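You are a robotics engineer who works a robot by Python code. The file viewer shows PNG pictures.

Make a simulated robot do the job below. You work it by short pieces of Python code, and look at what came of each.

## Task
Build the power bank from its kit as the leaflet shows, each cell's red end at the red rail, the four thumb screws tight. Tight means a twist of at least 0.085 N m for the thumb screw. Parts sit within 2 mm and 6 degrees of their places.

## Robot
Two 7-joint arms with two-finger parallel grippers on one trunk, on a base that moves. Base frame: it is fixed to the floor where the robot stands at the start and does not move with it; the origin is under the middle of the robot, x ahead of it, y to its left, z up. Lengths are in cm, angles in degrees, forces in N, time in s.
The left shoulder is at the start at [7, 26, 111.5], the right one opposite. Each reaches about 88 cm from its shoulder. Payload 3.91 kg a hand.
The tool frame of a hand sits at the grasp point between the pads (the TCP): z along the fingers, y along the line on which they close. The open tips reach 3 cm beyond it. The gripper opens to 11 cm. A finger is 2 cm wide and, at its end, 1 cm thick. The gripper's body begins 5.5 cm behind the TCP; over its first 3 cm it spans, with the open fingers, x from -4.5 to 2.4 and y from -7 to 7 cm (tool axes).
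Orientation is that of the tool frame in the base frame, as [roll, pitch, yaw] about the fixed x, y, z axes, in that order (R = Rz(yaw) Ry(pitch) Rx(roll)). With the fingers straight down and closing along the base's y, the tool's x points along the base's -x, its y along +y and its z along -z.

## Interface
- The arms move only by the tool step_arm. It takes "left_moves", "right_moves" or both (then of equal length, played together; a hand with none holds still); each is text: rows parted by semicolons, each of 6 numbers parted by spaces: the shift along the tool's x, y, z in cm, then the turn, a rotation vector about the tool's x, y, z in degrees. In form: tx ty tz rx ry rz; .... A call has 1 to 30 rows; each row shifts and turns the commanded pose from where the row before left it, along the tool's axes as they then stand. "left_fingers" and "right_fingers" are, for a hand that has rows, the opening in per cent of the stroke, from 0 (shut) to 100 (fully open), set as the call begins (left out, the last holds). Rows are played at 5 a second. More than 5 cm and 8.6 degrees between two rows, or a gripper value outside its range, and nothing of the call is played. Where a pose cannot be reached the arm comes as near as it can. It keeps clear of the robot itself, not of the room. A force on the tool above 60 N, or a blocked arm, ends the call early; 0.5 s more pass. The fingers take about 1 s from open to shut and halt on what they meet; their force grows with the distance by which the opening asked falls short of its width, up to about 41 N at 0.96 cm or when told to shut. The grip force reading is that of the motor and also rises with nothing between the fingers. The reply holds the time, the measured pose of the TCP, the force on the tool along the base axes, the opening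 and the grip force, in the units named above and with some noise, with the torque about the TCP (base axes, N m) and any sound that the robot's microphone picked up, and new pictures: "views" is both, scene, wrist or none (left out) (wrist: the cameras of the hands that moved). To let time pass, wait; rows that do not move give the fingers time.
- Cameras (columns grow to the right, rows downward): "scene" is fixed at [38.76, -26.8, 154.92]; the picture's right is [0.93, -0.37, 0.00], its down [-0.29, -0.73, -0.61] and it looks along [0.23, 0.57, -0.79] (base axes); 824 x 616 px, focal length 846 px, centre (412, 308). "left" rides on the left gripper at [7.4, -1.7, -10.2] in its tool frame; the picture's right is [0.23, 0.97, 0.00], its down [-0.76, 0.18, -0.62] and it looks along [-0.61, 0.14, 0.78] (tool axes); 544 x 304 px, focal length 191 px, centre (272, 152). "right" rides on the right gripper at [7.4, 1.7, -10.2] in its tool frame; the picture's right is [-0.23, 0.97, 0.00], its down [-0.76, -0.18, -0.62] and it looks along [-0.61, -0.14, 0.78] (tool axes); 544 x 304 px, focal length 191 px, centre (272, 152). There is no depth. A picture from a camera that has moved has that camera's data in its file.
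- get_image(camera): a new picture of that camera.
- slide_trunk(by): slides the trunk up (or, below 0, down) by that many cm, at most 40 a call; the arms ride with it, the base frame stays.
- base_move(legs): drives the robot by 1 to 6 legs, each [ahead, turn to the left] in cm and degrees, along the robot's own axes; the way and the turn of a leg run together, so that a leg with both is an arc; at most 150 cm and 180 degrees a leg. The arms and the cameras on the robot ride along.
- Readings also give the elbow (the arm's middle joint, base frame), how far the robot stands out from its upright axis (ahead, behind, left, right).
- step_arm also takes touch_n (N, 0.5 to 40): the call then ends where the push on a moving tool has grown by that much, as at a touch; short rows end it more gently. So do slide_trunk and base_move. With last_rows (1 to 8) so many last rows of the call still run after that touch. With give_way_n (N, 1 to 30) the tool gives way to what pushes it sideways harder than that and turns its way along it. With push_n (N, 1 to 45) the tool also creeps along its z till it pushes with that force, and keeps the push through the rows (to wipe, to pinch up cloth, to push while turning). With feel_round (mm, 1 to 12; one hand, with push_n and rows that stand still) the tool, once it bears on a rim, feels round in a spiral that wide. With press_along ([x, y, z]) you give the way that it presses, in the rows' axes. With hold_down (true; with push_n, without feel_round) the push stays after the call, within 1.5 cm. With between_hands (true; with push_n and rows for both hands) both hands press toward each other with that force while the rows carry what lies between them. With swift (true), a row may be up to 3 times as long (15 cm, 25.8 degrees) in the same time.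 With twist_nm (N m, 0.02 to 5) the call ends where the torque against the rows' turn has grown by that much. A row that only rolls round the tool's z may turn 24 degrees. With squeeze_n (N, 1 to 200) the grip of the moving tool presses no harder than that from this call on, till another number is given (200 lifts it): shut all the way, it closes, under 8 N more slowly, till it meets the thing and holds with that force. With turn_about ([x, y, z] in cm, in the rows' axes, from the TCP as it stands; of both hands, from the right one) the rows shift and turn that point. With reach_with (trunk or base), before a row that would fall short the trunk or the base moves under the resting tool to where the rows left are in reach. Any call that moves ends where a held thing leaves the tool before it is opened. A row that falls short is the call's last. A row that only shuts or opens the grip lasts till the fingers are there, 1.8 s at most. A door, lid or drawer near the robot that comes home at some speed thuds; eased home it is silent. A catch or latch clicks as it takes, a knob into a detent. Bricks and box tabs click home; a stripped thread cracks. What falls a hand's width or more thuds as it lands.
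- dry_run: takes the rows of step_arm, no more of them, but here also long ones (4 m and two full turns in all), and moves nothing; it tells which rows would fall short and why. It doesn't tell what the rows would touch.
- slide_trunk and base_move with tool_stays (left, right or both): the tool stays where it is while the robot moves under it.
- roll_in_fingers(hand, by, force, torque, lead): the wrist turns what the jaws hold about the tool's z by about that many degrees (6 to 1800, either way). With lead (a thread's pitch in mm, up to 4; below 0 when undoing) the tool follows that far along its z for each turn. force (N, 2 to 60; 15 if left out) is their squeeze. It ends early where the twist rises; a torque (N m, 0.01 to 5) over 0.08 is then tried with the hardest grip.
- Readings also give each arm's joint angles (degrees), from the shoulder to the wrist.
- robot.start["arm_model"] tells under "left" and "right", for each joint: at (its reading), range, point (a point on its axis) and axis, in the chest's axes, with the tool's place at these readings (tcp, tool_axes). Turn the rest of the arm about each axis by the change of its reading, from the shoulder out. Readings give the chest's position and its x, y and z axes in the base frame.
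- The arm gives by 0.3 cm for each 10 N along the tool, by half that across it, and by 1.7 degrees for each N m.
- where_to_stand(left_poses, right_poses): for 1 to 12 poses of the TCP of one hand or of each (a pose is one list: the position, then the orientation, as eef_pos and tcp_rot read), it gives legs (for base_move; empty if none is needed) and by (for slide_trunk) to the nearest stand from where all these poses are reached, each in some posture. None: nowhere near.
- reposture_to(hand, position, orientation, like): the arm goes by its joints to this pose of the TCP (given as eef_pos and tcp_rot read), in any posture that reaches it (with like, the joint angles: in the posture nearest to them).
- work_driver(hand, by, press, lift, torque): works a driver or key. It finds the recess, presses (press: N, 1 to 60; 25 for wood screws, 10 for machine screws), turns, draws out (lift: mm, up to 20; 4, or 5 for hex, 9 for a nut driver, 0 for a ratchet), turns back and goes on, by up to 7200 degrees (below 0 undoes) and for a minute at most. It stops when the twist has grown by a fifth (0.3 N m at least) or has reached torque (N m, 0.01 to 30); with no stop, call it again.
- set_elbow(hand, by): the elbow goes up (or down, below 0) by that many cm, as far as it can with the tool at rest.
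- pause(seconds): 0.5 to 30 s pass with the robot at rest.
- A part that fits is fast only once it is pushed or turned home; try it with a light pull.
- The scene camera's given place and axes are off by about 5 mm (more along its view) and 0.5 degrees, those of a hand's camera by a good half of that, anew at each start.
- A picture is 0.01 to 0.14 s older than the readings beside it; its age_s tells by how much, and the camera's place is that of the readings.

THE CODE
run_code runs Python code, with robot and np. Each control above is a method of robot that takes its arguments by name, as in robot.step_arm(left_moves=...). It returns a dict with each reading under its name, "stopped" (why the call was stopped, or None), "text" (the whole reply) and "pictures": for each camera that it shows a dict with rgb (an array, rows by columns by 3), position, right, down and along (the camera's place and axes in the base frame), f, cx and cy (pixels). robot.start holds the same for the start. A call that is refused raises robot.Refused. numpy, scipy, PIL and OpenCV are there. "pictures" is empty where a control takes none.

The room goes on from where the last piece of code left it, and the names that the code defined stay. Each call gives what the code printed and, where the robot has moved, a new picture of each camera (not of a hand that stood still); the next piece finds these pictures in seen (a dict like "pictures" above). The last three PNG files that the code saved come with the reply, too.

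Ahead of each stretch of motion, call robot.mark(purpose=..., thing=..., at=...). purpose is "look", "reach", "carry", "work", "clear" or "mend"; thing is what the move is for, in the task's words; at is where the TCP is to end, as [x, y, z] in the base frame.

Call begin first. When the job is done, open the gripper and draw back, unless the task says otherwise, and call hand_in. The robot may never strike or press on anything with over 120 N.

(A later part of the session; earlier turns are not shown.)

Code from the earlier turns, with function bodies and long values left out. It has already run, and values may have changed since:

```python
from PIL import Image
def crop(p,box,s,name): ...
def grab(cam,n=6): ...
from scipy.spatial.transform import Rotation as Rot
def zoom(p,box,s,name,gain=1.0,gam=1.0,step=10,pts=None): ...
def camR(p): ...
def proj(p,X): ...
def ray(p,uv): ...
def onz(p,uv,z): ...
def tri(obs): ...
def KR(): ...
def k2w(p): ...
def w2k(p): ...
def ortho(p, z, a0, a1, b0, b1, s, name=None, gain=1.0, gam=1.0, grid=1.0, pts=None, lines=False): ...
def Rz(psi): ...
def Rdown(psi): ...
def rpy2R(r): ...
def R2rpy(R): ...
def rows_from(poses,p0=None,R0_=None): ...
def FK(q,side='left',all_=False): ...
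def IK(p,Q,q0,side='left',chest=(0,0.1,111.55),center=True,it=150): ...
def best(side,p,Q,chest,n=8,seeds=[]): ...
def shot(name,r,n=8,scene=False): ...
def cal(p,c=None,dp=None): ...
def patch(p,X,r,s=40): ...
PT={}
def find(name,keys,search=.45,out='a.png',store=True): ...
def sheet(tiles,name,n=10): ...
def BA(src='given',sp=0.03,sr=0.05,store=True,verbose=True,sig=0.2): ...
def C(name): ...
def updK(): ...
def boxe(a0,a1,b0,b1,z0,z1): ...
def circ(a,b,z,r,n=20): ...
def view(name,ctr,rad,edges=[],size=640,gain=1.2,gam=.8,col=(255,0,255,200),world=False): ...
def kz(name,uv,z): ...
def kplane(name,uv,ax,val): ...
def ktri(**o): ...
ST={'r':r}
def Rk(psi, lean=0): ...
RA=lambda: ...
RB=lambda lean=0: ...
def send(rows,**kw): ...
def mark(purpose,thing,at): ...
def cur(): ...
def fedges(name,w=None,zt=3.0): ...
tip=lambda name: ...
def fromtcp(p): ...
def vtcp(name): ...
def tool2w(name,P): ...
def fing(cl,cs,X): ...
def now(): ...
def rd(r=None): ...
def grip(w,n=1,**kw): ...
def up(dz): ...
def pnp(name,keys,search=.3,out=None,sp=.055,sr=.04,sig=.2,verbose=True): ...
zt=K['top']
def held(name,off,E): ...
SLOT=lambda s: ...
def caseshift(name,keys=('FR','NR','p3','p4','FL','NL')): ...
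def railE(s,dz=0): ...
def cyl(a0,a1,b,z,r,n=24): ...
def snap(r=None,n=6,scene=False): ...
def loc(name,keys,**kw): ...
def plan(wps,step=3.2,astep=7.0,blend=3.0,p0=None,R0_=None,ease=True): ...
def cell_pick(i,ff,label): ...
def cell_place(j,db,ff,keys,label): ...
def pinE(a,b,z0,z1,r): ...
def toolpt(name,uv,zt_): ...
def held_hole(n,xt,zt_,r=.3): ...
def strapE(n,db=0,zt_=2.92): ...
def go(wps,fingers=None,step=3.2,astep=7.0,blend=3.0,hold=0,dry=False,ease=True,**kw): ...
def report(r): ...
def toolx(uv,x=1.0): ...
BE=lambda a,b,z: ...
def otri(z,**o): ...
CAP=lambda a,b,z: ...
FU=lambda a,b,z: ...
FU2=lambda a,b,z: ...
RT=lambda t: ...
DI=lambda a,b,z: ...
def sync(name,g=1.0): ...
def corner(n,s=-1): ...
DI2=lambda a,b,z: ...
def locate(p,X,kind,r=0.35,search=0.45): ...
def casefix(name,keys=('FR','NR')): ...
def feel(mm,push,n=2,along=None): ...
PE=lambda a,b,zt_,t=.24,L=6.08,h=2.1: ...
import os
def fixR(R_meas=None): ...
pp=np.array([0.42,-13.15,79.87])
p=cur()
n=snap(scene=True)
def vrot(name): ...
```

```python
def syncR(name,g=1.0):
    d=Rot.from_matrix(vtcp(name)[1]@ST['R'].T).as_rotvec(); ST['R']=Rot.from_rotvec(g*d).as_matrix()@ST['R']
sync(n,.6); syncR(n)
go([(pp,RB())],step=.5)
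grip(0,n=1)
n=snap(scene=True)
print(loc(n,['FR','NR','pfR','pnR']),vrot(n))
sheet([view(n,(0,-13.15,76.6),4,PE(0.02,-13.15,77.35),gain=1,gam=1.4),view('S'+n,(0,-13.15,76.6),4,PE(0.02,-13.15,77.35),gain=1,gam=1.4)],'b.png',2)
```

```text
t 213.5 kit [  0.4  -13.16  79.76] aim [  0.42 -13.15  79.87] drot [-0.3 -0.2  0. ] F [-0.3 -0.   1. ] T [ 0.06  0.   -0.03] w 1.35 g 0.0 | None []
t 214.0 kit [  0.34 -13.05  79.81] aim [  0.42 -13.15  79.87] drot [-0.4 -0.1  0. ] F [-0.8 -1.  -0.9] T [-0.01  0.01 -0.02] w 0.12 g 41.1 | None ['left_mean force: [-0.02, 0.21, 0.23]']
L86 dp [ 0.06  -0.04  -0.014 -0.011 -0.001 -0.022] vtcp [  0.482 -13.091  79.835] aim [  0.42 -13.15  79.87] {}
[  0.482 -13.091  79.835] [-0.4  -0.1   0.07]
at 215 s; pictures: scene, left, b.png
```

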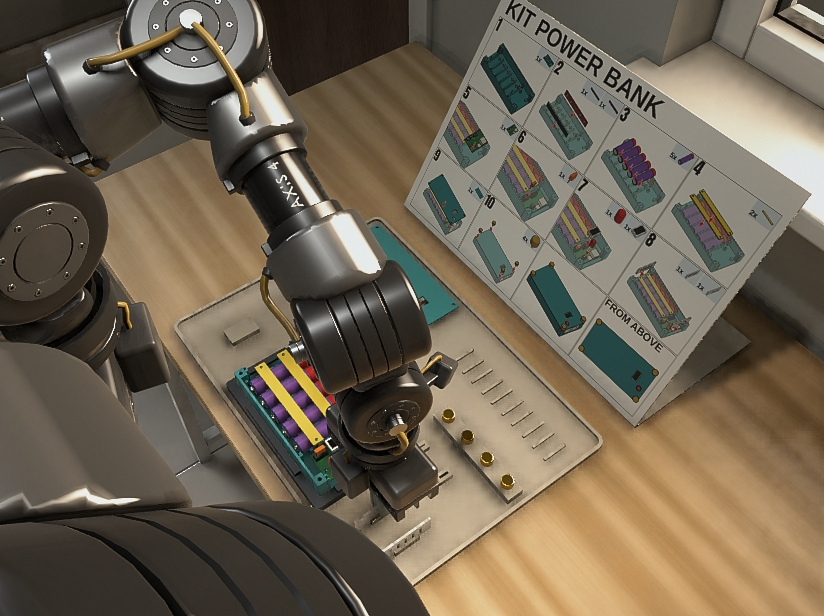

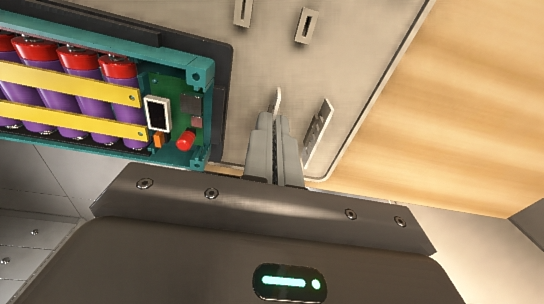

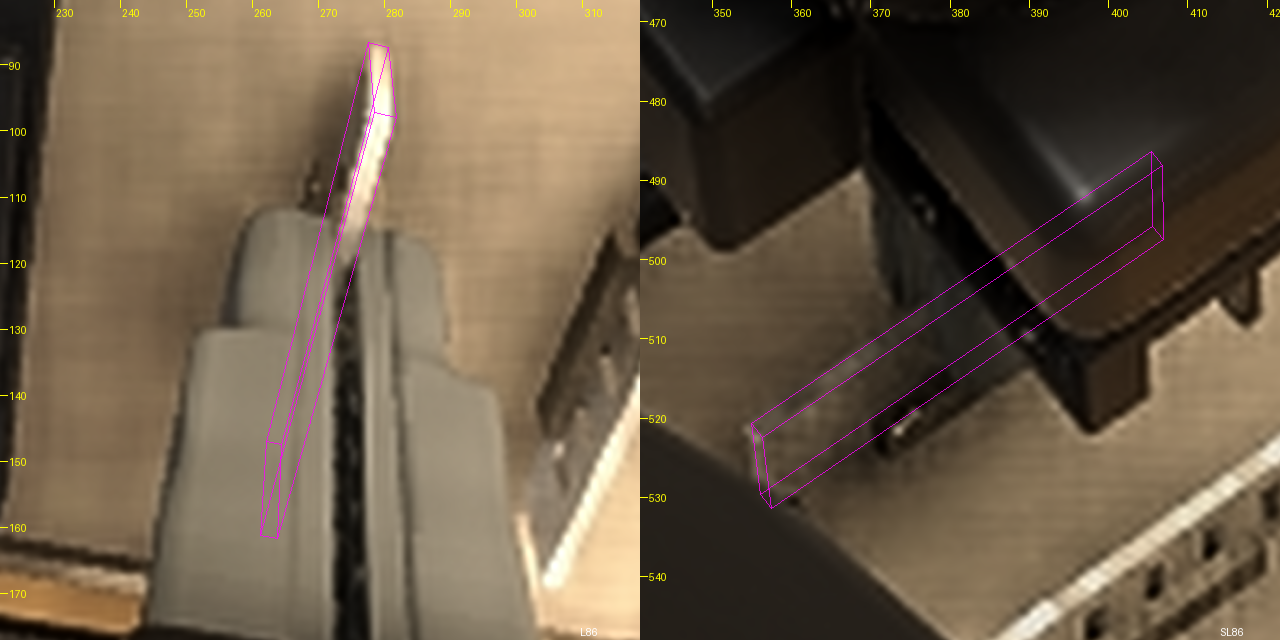

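```python
off=np.array([-.46,-.03,-2.485]); sync(n,.5); syncR(n,.5)
tg=np.array([0-off[0],-8.09-off[1],83.5])
mark('carry','port end plate',(tg[0],tg[1],81.08))
p=cur()
go([((p[0],p[1],84.4),RB()),((tg[0],tg[1],84.4),RB()),(tg,RB())],blend=1.0,step=2.2)
n=snap(scene=True)
print(loc(n,['FR','NR','pfR','pnR'],out='a.png'),vrot(n))
PL=PE(0,0,0,t=.2)
SL=lambda s: boxe(2.8,3.08,s*7.94,s*8.24,zt-.001,zt)+boxe(-3.08,-2.8,s*7.94,s*8.24,zt-.001,zt)
sheet([view(n,(2,-8.09,79.3),2.5,held(n,off,PL)+SL(-1),gain=1,gam=1.),view(n,(2,-8.09,79.3),2.5,gain=1,gam=1.),view('S'+n,(-2,-8.09,79.3),3,held(n,off,PL)+SL(-1))],'b.png',3)
```

```text
t 217.8 kit [ 0.33 -8.1  83.43] aim [ 0.46 -8.06 83.5 ] drot [-0.1  0.2 -0.4] F [-0.2 -0.4  0. ] T [-0.02 -0.    0.  ] w 0.11 g 41.3 | None []
L87 dp [ 0.075  0.079 -0.081  0.014 -0.018 -0.012] vtcp [ 0.437 -8.042 83.335] aim [ 0.46 -8.06 83.5 ] {'NR': (np.float64(-5.4), np.float64(-1.6))}
[ 0.437 -8.042 83.335] [-0.13  0.21 -0.35]
at 218 s; pictures: scene, left, a.png, b.png
```

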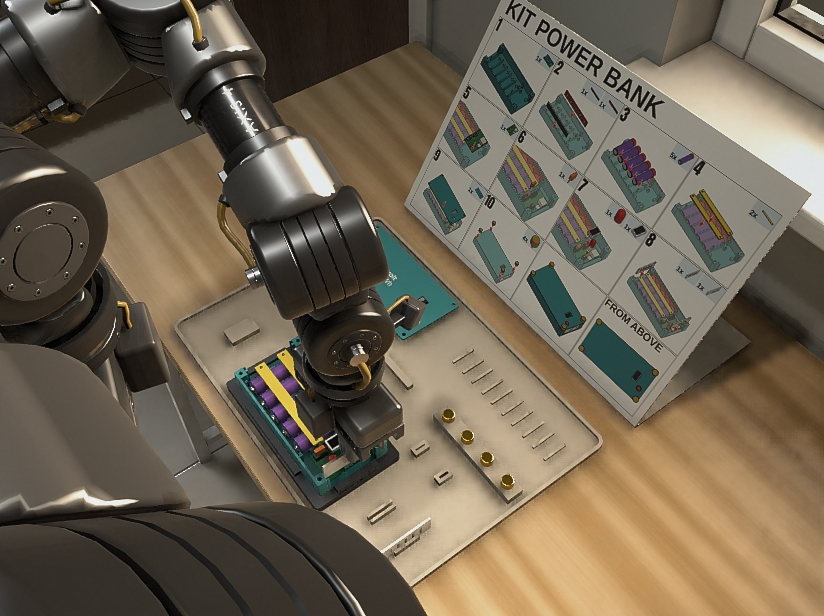

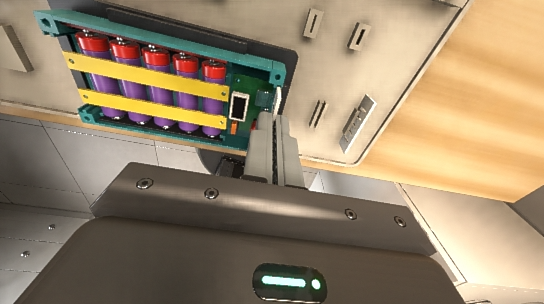

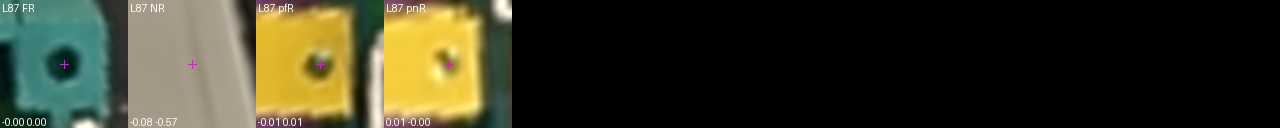

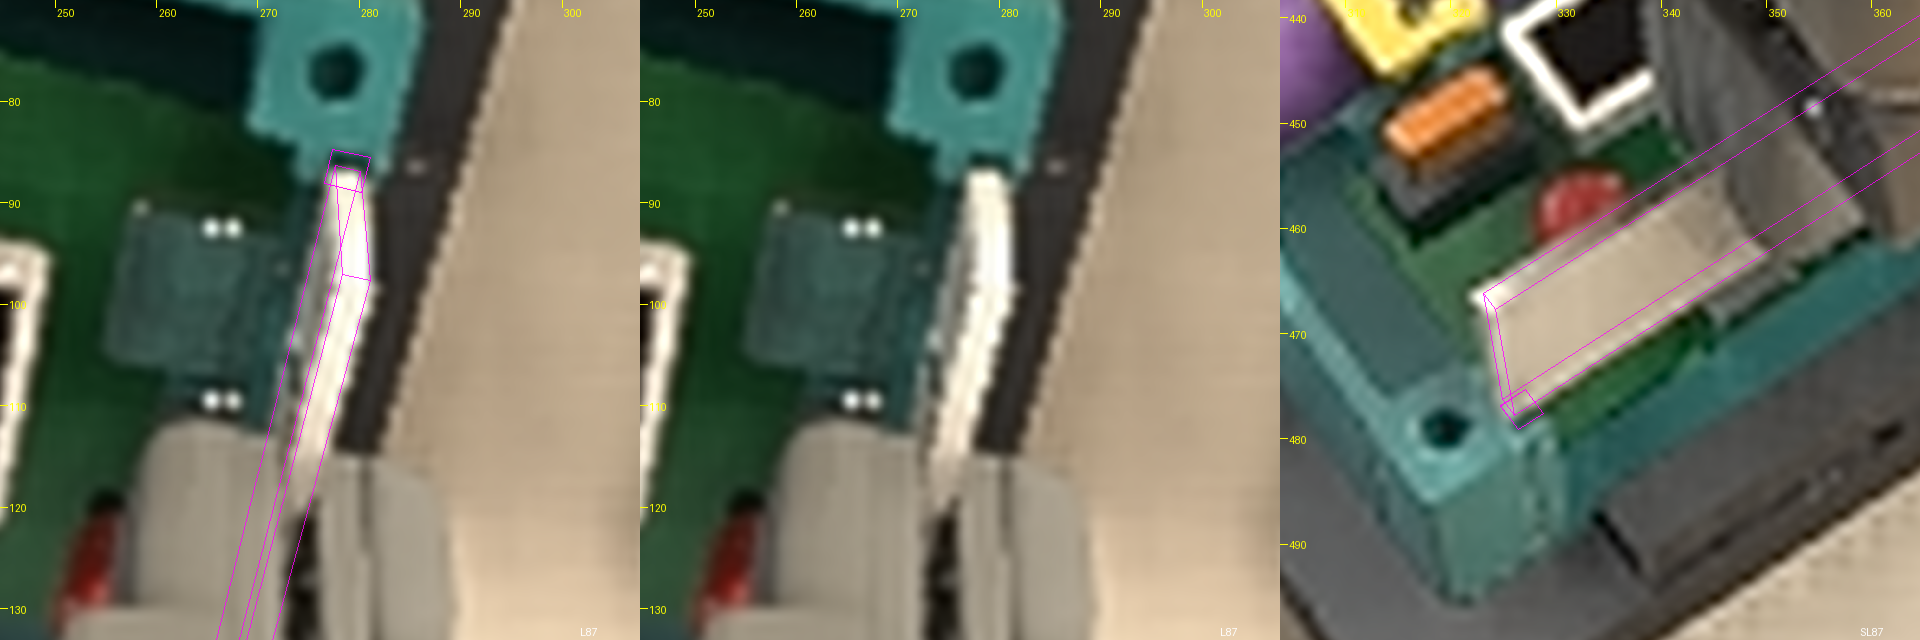

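```python
print(loc(n,['FR','FL','NL','pfR','pnR'],out='a.png'),vrot(n))
print(casefix('S'+n) if False else '')
# bottom far corner of the plate in tool coordinates
t=w2k(vtcp(n)[0])
print(kz(n,(278.5,86.7),t[2]-4.585), kz(n,(279.8,97.6),t[2]-2.485))
sheet([view(n,(2.9,-8.09,79),1.2,held(n,off,PL)+SL(-1),gain=1,gam=1.6),view(n,(2.9,-8.09,79),1.2,gain=1,gam=1.6),view('S'+n,(-2.9,-8.09,79.3),1.5,held(n,off,PL)+SL(-1)+circ(-3.645,-7.844,zt,.2))],'b.png',3)
```

```text
L87 dp [ 0.095  0.077 -0.028  0.017 -0.004 -0.009] vtcp [ 0.454 -8.048 83.39 ] aim [ 0.46 -8.06 83.5 ] {'NL': (np.float64(-0.6), np.float64(0.1))}
[ 0.454 -8.048 83.39 ] [-0.12  0.22 -0.35]

[ 3.019 -8.052 78.805] [ 3.017 -8.091 80.905]
at 218 s; pictures: a.png, b.png
```

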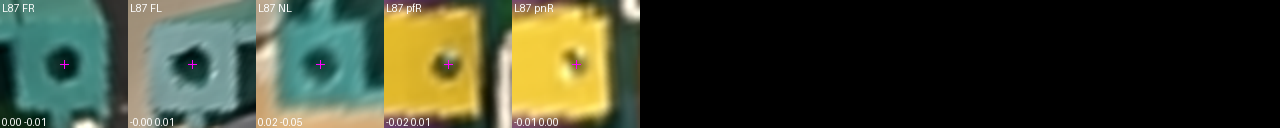

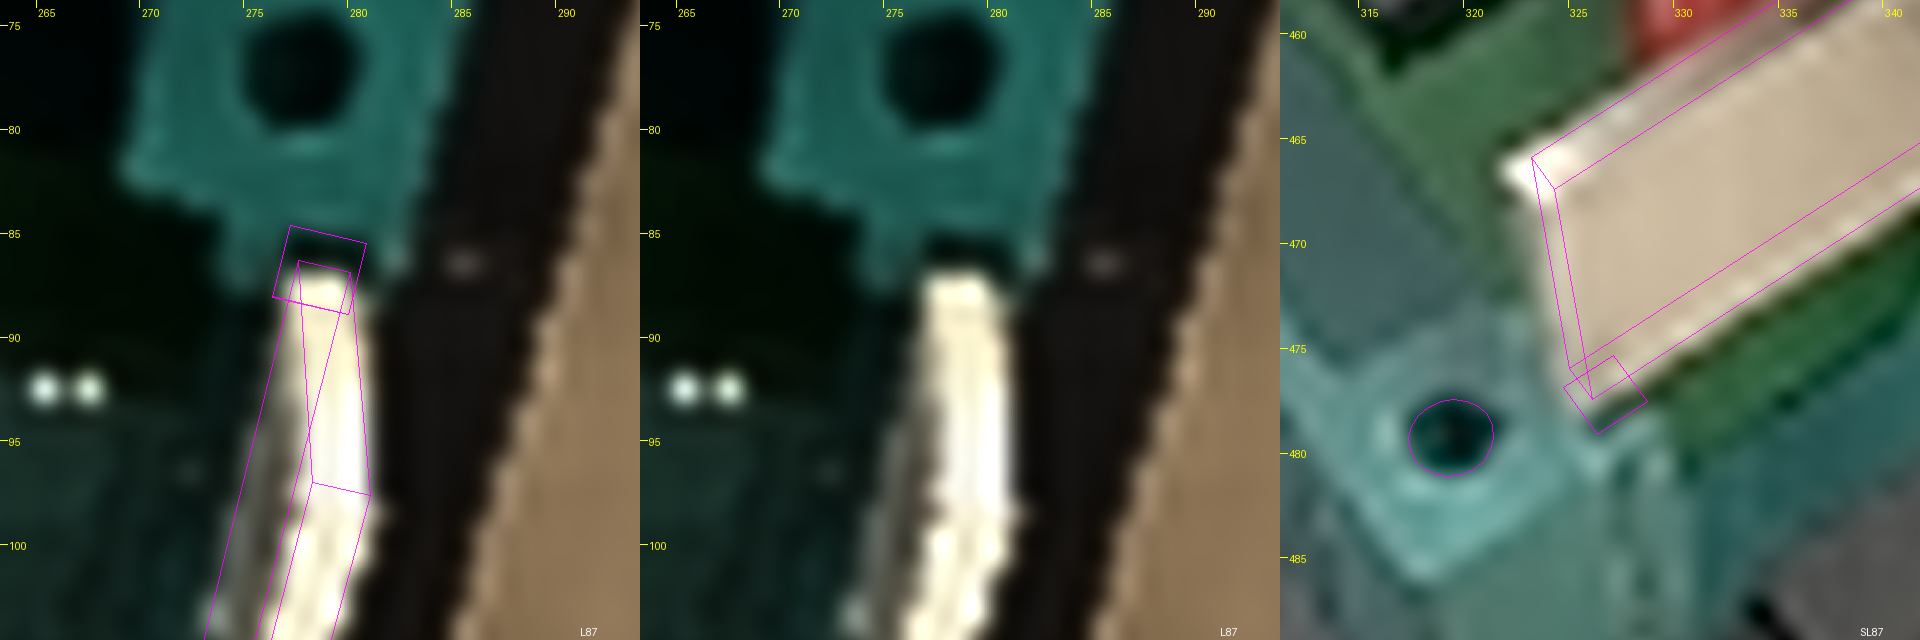

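```python
sync(n,1); syncR(n,.8)
tg=np.array([.475,-8.085,83.35])
go([(tg,RB()),((tg[0],tg[1],80.9),RB())],step=.14,ease=False,touch_n=3,blend=.02)
n=snap(scene=True)
print(loc(n,['FR','FL','pfR','pnR']),vrot(n))
sheet([view(n,(2.5,-8.09,78.6),1.8,held(n,off,PL)+SL(-1),gain=1,gam=1.2),view('S'+n,(-2.5,-8.09,78.6),2.5,held(n,off,PL)+SL(-1))],'b.png',2)
```

```text
t 219.1 kit [ 0.4  -8.25 83.23] aim [ 0.48 -8.09 80.9 ] drot [ 0.3 -0.1  0.1] F [-0.5 -0.1  0.5] T [-0.04 -0.03  0.02] w 0.11 g 41.3 | TOUCH stopped in row 4 ( []
L88 dp [ 0.109 -0.027  0.004  0.004 -0.018 -0.009] vtcp [ 0.475 -8.241 83.247] aim [ 0.475 -8.085 83.23 ] {}
[ 0.475 -8.241 83.247] [ 0.35 -0.06  0.12]
at 219 s; pictures: scene, b.png
```

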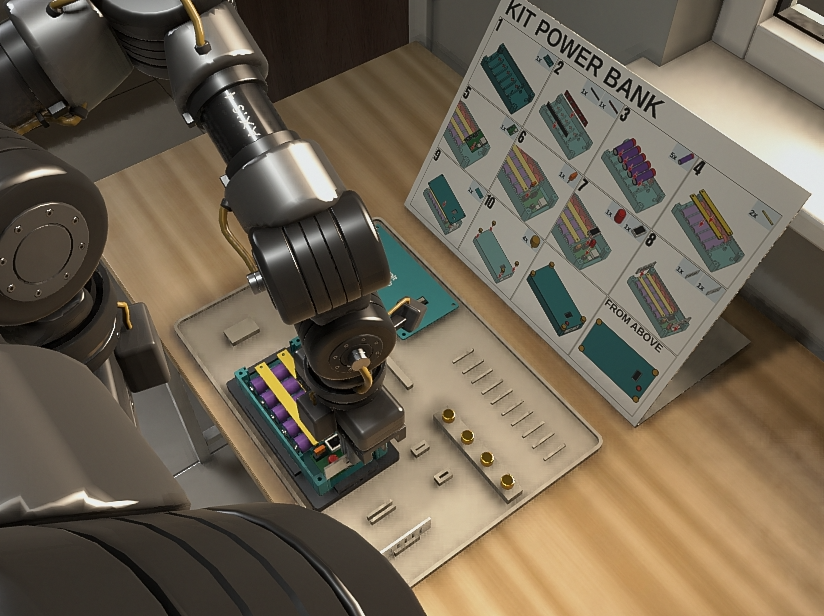

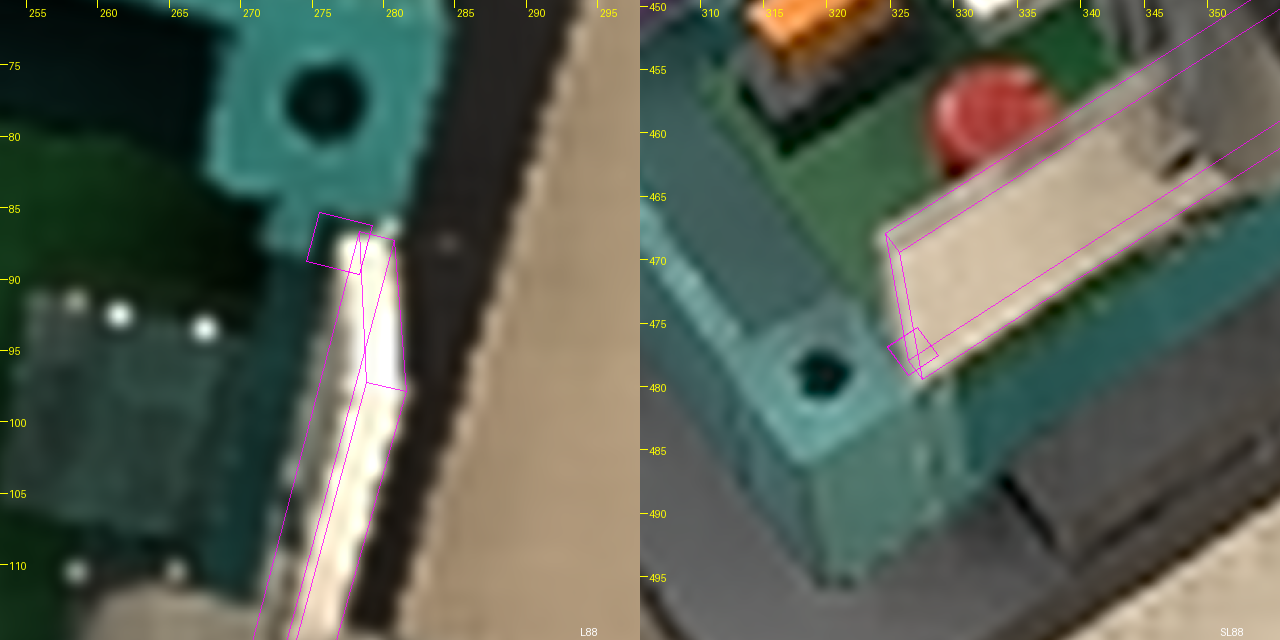

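```python
sync(n,1)
go([((.47,-8.11,83.30),RB())],step=.14,ease=False,hold=1)
n=snap(scene=True)
print(loc(n,['FR','FL','pfR','pnR']),vrot(n))
t=w2k(vtcp(n)[0]); print(kz(n,(278.5,86.7),t[2]-4.585))
sheet([view(n,(2.5,-8.09,78.6),1.8,SL(-1),gain=1,gam=1.2),view('S'+n,(-2.5,-8.09,78.6),2.5,held(n,off,PL)+SL(-1))],'b.png',2)
```

```text
t 219.7 kit [ 0.46 -8.18 83.33] aim [ 0.47 -8.11 83.3 ] drot [0.3 0.  0.2] F [-0.6  0.2  0.2] T [ 0.01 -0.   -0.01] w 0.11 g 40.3 | None []
L89 dp [ 0.05   0.008  0.008  0.003 -0.007 -0.015] vtcp [ 0.515 -8.061 83.353] aim [ 0.47 -8.11 83.3 ] {}
[ 0.515 -8.061 83.353] [ 0.28 -0.    0.2 ]
[ 3.094 -8.009 78.768]
at 220 s; pictures: scene, b.png
```

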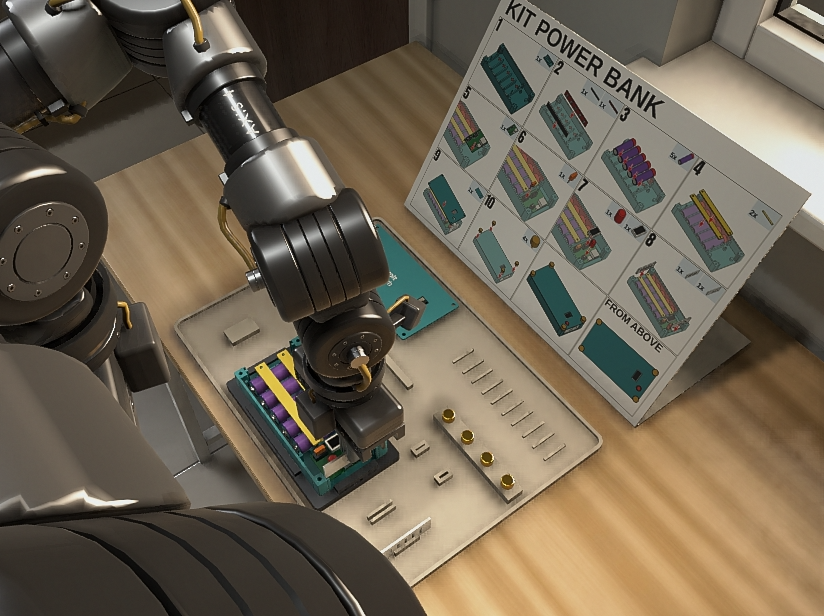

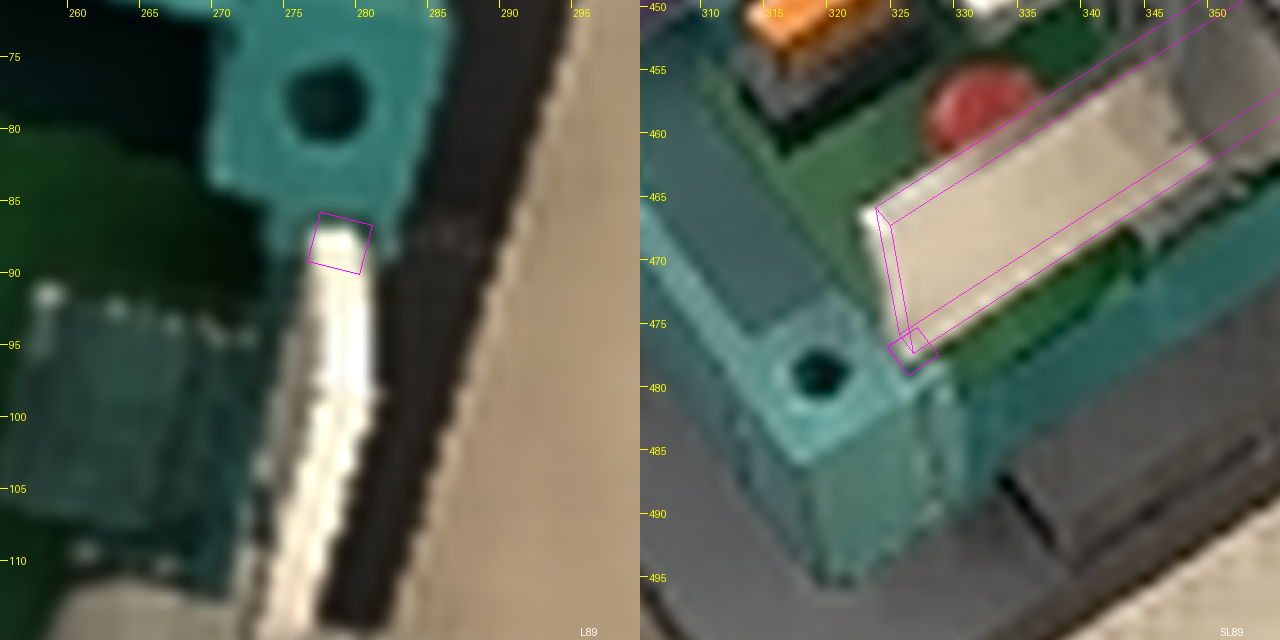

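```python
sync(n,1)
tg=np.array([.48,-8.115,83.30])
go([(tg,RB()),((tg[0],tg[1],80.9),RB())],step=.14,ease=False,touch_n=3,blend=.02)
if cur()[2]>82.5:
    r=feel(1.5,7)
n=snap(scene=True)
print(loc(n,['FR','FL','pfR','pnR']),vrot(n))
sheet([view(n,(2.5,-8.09,78.6),1.8,held(n,off,PL)+SL(-1),gain=1,gam=1.2),view('S'+n,(-2.5,-8.09,78.6),2.5,held(n,off,PL)+SL(-1))],'b.png',2)
```

```text
t 221.3 kit [ 0.51 -8.25 83.28] aim [ 0.48 -8.12 80.9 ] drot [0.3 0.  0.1] F [ 0.1 -0.4  0.7] T [-0.02  0.01  0.02] w 0.11 g 40.2 | TOUCH stopped in row 4 ( []
t 227.8 kit [ 0.45 -8.11 81.09] aim [ 0.48 -8.12 83.24] drot [ 0.1 -0.1  0.2] F [-0.8  0.1 -0.1] T [ 0.05 -0.02  0.02] w 0.11 g 41.4 | stopped in row 2 (left hand): it sank and bears again, or is held from two sides; the commanded pose is now the measured one ['left_mean force: [-0.47, 0.16, 4.55]', 'the left tool went since the first touch: [0.08, 0.11, -2.13]']
['the left tool went since the first touch: [0.08, 0.11, -2.13]']
L90 dp [ 0.102  0.023  0.021 -0.002 -0.014 -0.046] vtcp [ 0.571 -8.061 81.105] aim [ 0.455 -8.107 81.09 ] {'FR': (np.float64(-0.1), np.float64(0.5))}
[ 0.571 -8.061 81.105] [ 0.06 -0.1   0.13]
at 228 s; pictures: scene, left, b.png
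```

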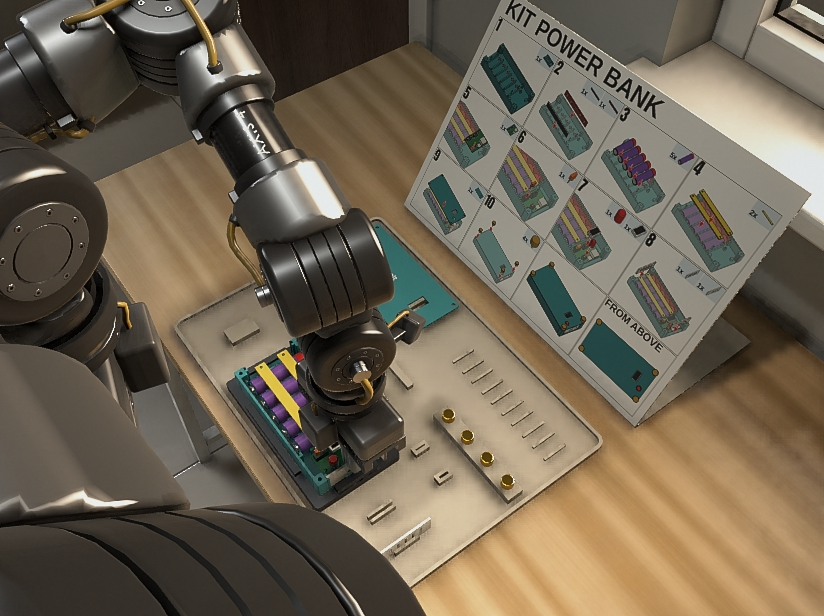

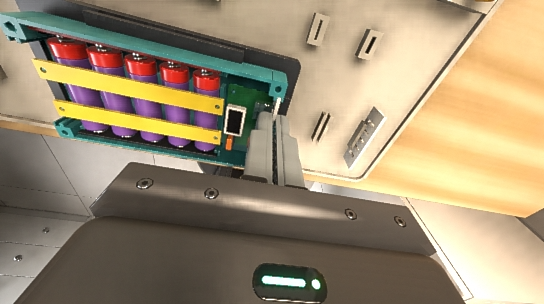

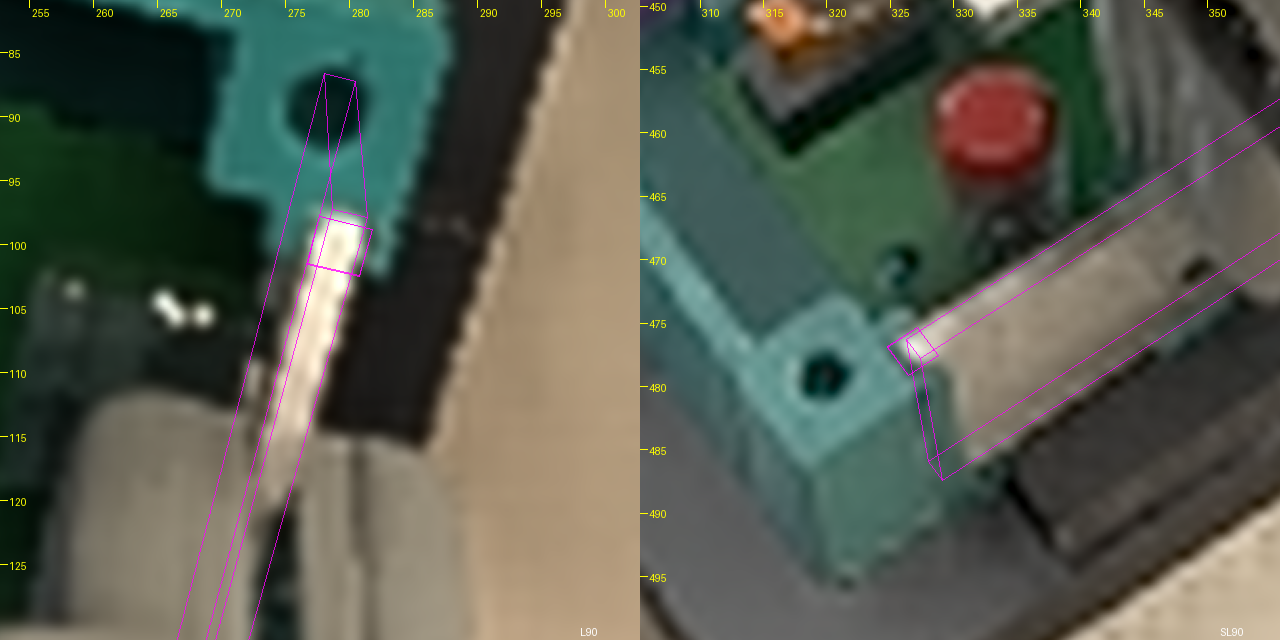

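```python
print({k:w2k(v).round(2) for k,v in PT.items()})
fixR(); 
mark('clear','port end plate',(0.5,-8.1,82.8))
grip(1.0)
vp=np.array([0.02,-17.11,80.10])
mark('reach','vent end plate',vp)
p=cur()
go([((p[0],p[1],83.0),None),((vp[0],vp[1],82.6),RB()),((vp[0],vp[1],80.95),RB())],blend=1.2)
n=snap(scene=True)
print(loc(n,['FR','NR','pfR','pnR'],out='a.png'),vrot(n))
sheet([view(n,(0,-17.12,76.6),4,PE(0.02,-17.12,77.35,t=.2),gain=1,gam=1.4),view(n,(0,-8.09,78),4,PE(0,-8.09,78.59,t=.2))],'b.png',2)
```

```text
{'FL': array([ 3.64,  7.84, 78.59]), 'NL': array([-3.64,  7.84, 78.59]), 'NR': array([-3.65, -7.84, 78.59]), 'FR': array([ 3.65, -7.84, 78.59]), 'p1': array([ 2.17,  6.09, 76.49]), 'p2': array([ 2.17,  3.87, 76.49]), 'p3': array([ 2.17,  1.66, 76.49]), 'p4': array([ 2.17, -0.57, 76.49]), 'p5': array([ 2.16, -2.81, 76.49]), 's1L': array([ 7.77,  5.57, 76.21]), 's1R': array([ 7.76, -5.53, 76.21]), 's2L': array([11.26,  5.92, 76.21]), 'lidNL': array([14.6 , 18.67, 76.16]), 'bF': array([ 2.03, 15.93, 76.02]), 'bN': array([-2.46, 13.95, 76.02]), 'stem': array([-1.62, 13.65, 76.98]), 's2R': array([11.27, -5.16, 76.21]), 'lidFL': array([21.85, 18.65, 76.24]), 'lidNR': array([14.61,  2.98, 76.16]), 'lidBtn': array([16.82,  3.8 , 76.2 ]), 'm1': array([-2.17,  6.09, 76.49]), 'm2': array([-2.17,  3.87, 76.49]), 'm3': array([-2.17,  1.66, 76.49]), 'm4': array([-2.16, -0.57, 76.49]), 'm5': array([-2.17, -2.81, 76.49]), 'pnR': array([-1.42, -3.89, 78.5 ]), 'pfR': array([ 1.37, -3.88, 78.5 ])}
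t 228.6 kit [ 0.5  -8.13 81.07] aim [ 0.45 -8.11 81.09] drot [0. 0. 0.] F [0.3 0.8 0.3] T [-0.   -0.01 -0.01] w 1.02 g 0.0 | None ['left_mean force: [-0.54, 0.08, 0.86]']
t 230.8 kit [  0.11 -17.08  81.05] aim [  0.02 -17.11  80.95] drot [ 0.1 -0.1  0.2] F [ 0.  -0.2  0.3] T [0.   0.02 0.01] w 1.02 g 0.1 | None []
L91 dp [ 0.008 -0.023 -0.05  -0.013  0.006 -0.038] vtcp [  0.13  -17.057  80.965] aim [  0.02 -17.11  80.95] {'FR': (np.float64(0.4), np.float64(0.4)), 'NR': (np.float64(-0.6), np.float64(0.2)), 'pnR': (np.float64(-0.3), np.float64(-0.4))}
[  0.13  -17.057  80.965] [-0.01 -0.06  0.16]
at 231 s; pictures: scene, left, a.png, b.png
```

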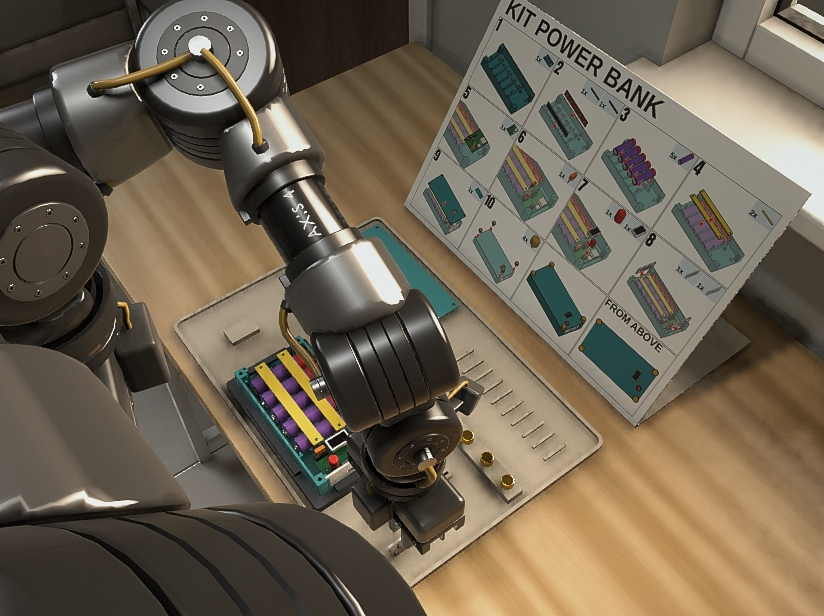

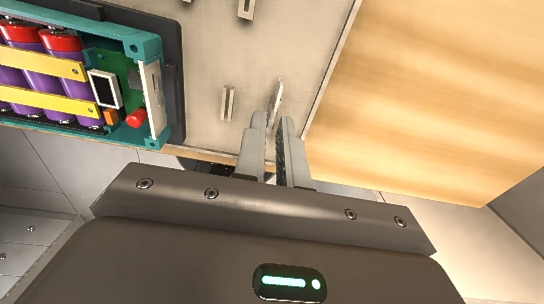

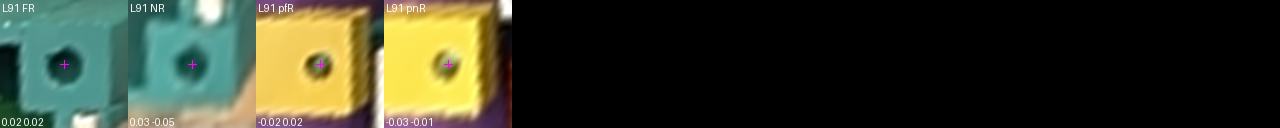

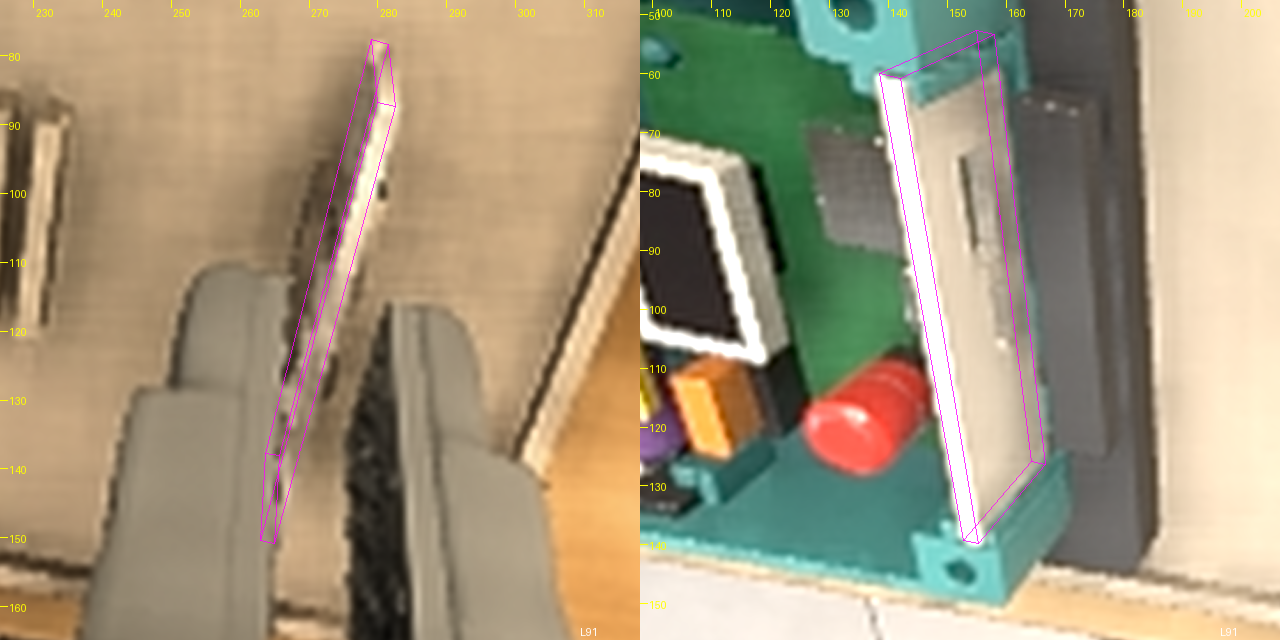

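```python
sync(n,.6)
vp=np.array([0.03,-17.09,80.10])
go([(vp,RB())],step=.5)
grip(0,n=1)
n=snap(scene=True)
print(loc(n,['FR','NR','pfR','pnR']),vrot(n))
sheet([view(n,(2,-17.1,76.6),2,PE(0.02,-17.1,77.35,t=.2),gain=1,gam=1.4),view(n,(2,-17.1,76.6),2,gain=1,gam=1.4),view('S'+n,(0,-17.1,76.6),4,PE(0.02,-17.1,77.35,t=.2),gain=1.3,gam=1.)],'b.png',3)
```

```text
t 232.0 kit [  0.03 -17.19  80.11] aim [  0.03 -17.09  80.1 ] drot [ 0.1 -0.1  0.2] F [-0.3 -0.  -0.6] T [0.01 0.02 0.  ] w 1.02 g 0.1 | None []
t 232.6 kit [  0.06 -17.19  80.1 ] aim [  0.03 -17.09  80.1 ] drot [ 0.1 -0.1  0.2] F [0.4 0.1 0.7] T [-0.02 -0.01 -0.02] w 0.08 g 41.0 | None ['left_mean force: [-0.04, 0.34, 0.31]']
L92 dp [ 0.05   0.01  -0.03  -0.007  0.005 -0.041] vtcp [  0.08  -17.13   80.086] aim [  0.03 -17.09  80.1 ] {'FR': (np.float64(0.7), np.float64(0.1))}
[  0.08  -17.13   80.086] [-0.02 -0.09  0.18]
at 234 s; pictures: scene, left, b.png
```

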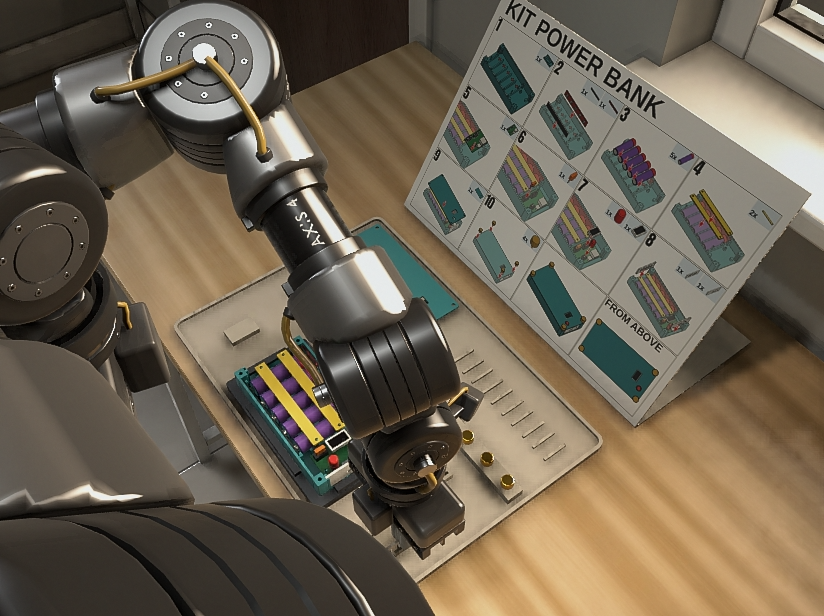

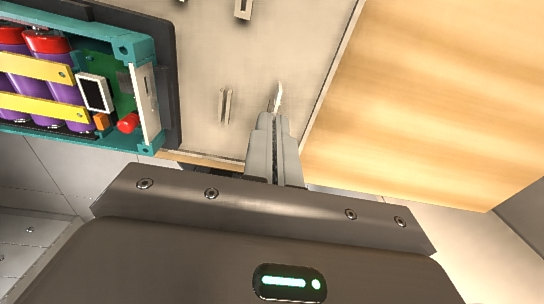

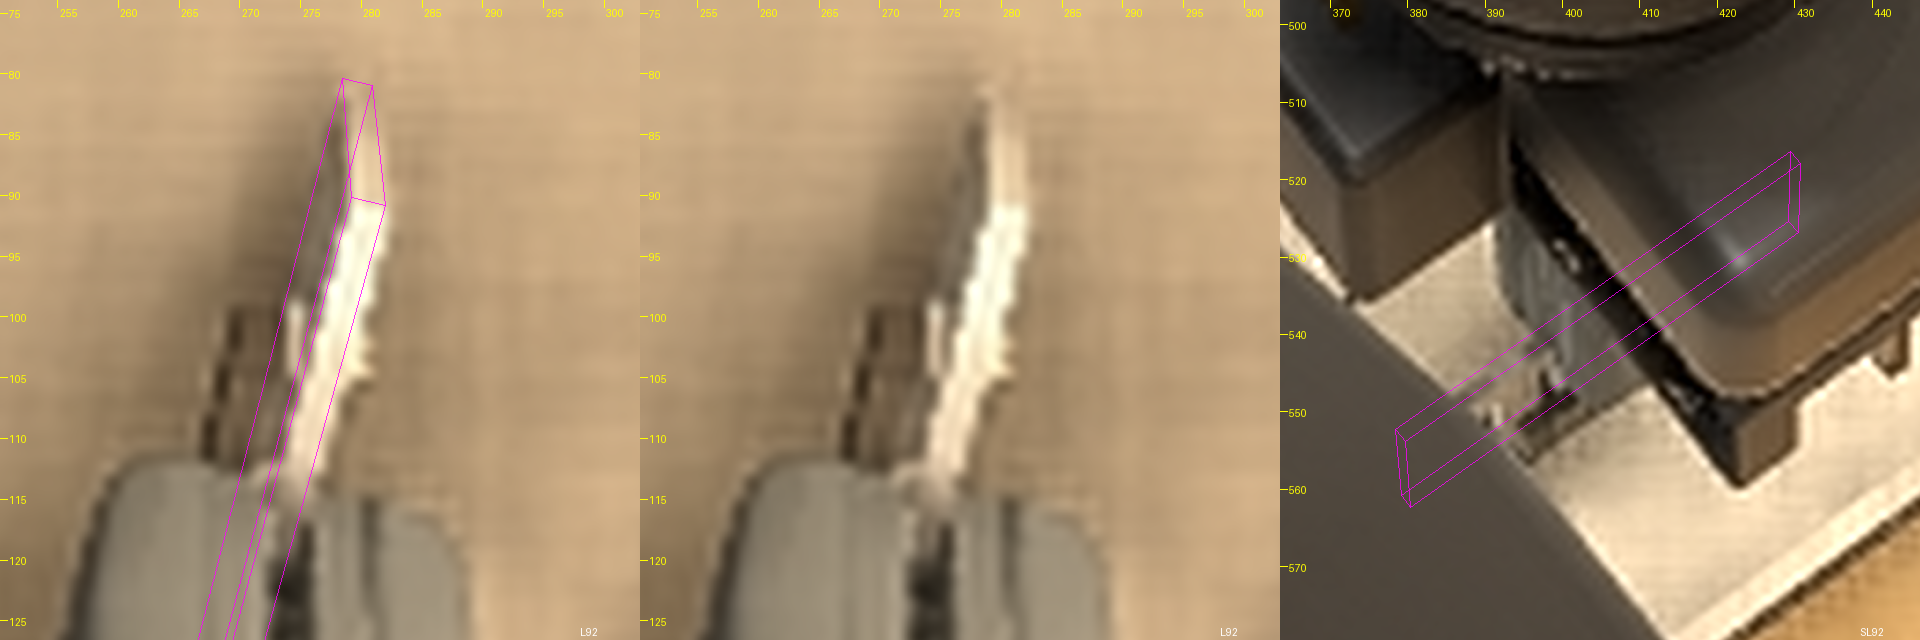

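```python
off=np.array([-.08,.02,-2.74]); sync(n,.5)
tg=np.array([0-off[0],8.09-off[1],83.8])
mark('carry','vent end plate',(tg[0],tg[1],81.75))
p=cur()
go([((p[0],p[1],85.2),RB()),((tg[0],tg[1],85.2),RB()),(tg,RB())],blend=1.4,hold=1)
n=snap(scene=True)
print(loc(n,['FR','FL','pfR','pnR'],out='a.png'),vrot(n))
sheet([view(n,(2.9,8.09,79.3),1.6,held(n,off,PL)+SL(1),gain=1,gam=1.),view(n,(2.9,8.09,79.3),1.6,gain=1,gam=1.),view('S'+n,(-2.5,8.09,79.3),2.5,held(n,off,PL)+SL(1))],'b.png',3)
```

```text
t 237.5 kit [ 0.12  8.03 83.66] aim [ 0.08  8.07 83.8 ] drot [ 0.1 -0.1  0.2] F [ 0.4 -0.  -0.2] T [-0.   -0.01 -0.02] w 0.08 g 40.6 | None []
L93 dp [ 0.026 -0.025  0.041 -0.016 -0.001 -0.023] vtcp [ 0.092  8.053 83.694] aim [ 0.08  8.07 83.8 ] {'FL': (np.float64(-0.0), np.float64(-0.7))}
[ 0.092  8.053 83.694] [ 0.01 -0.11  0.18]
at 238 s; pictures: scene, left, a.png, b.png
```

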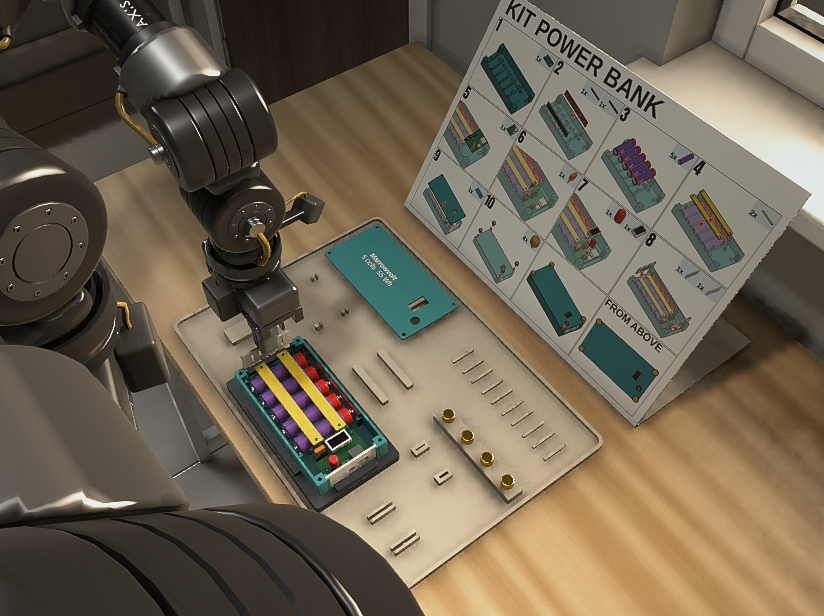

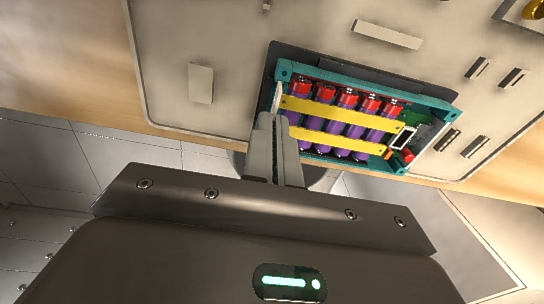

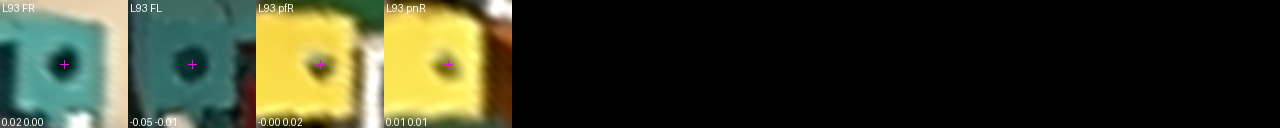

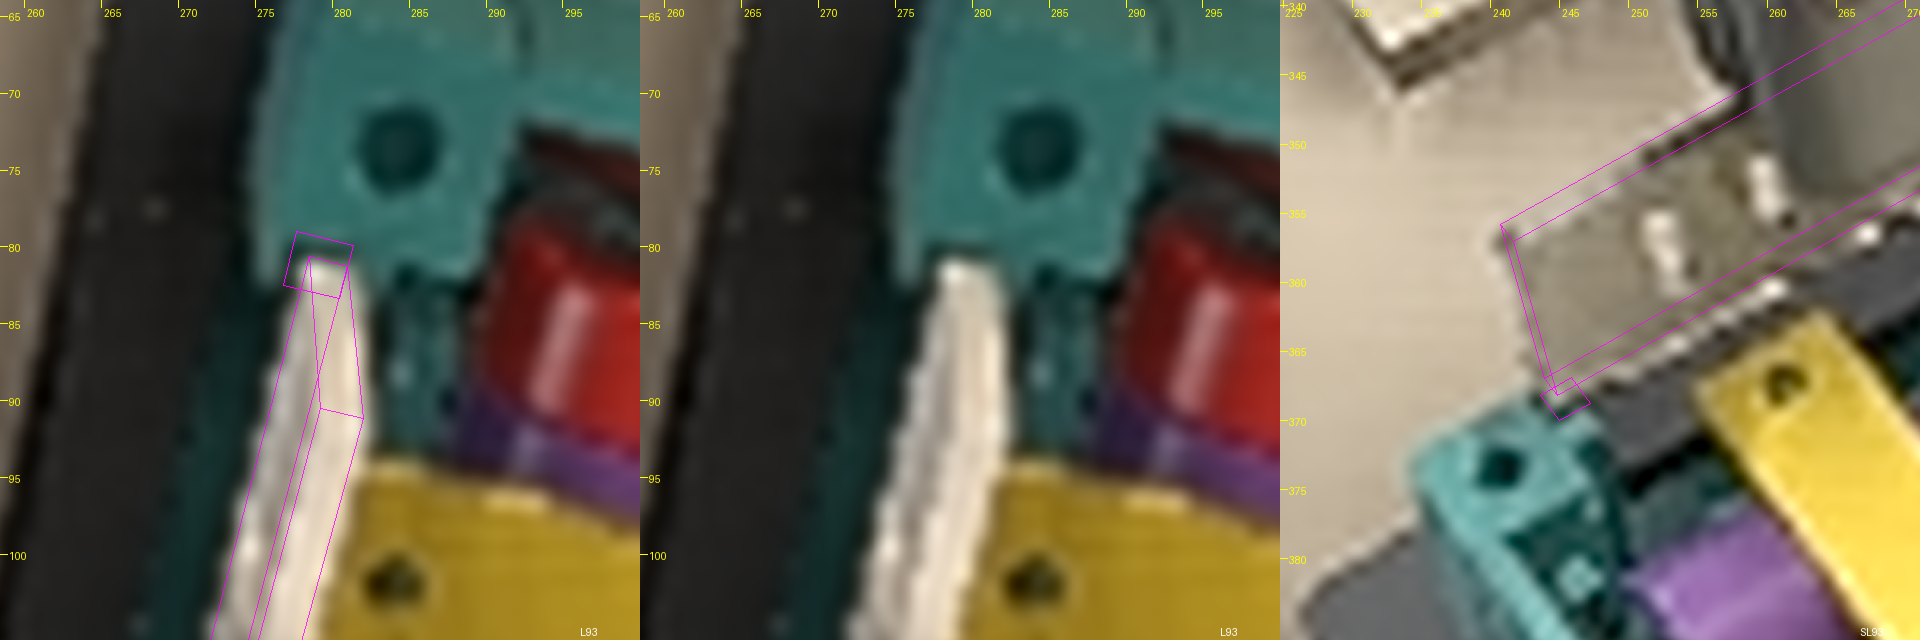

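```python
sync(n,1)
tg=np.array([.055,8.055,83.6])
go([(tg,RB()),((tg[0],tg[1],81.85),RB())],step=.14,ease=False,touch_n=3,blend=.02)
n=snap(scene=True)
print(loc(n,['FR','FL','pfR','pnR']),vrot(n))
sheet([view(n,(2.9,8.09,79),1.6,held(n,off,PL)+SL(1),gain=1,gam=1.),view(n,(2.9,8.09,79),1.6,gain=1,gam=1.),view('S'+n,(-2.5,8.09,79),2.5,held(n,off,PL)+SL(1))],'b.png',3)
```

```text
t 238.7 kit [ 0.08  8.13 83.33] aim [ 0.05  8.06 81.85] drot [ 0.1 -0.1  0.2] F [0.8 0.9 0.8] T [-0.03  0.04  0.02] w 0.08 g 41.0 | TOUCH stopped in row 4 ( []
L94 dp [ 0.026 -0.023  0.072 -0.021 -0.    -0.021] vtcp [ 0.113  8.061 83.448] aim [ 0.055  8.055 83.332] {'FL': (np.float64(-0.0), np.float64(-0.7))}
[ 0.113  8.061 83.448] [ 0.03 -0.04  0.19]
at 240 s; pictures: scene, b.png
```

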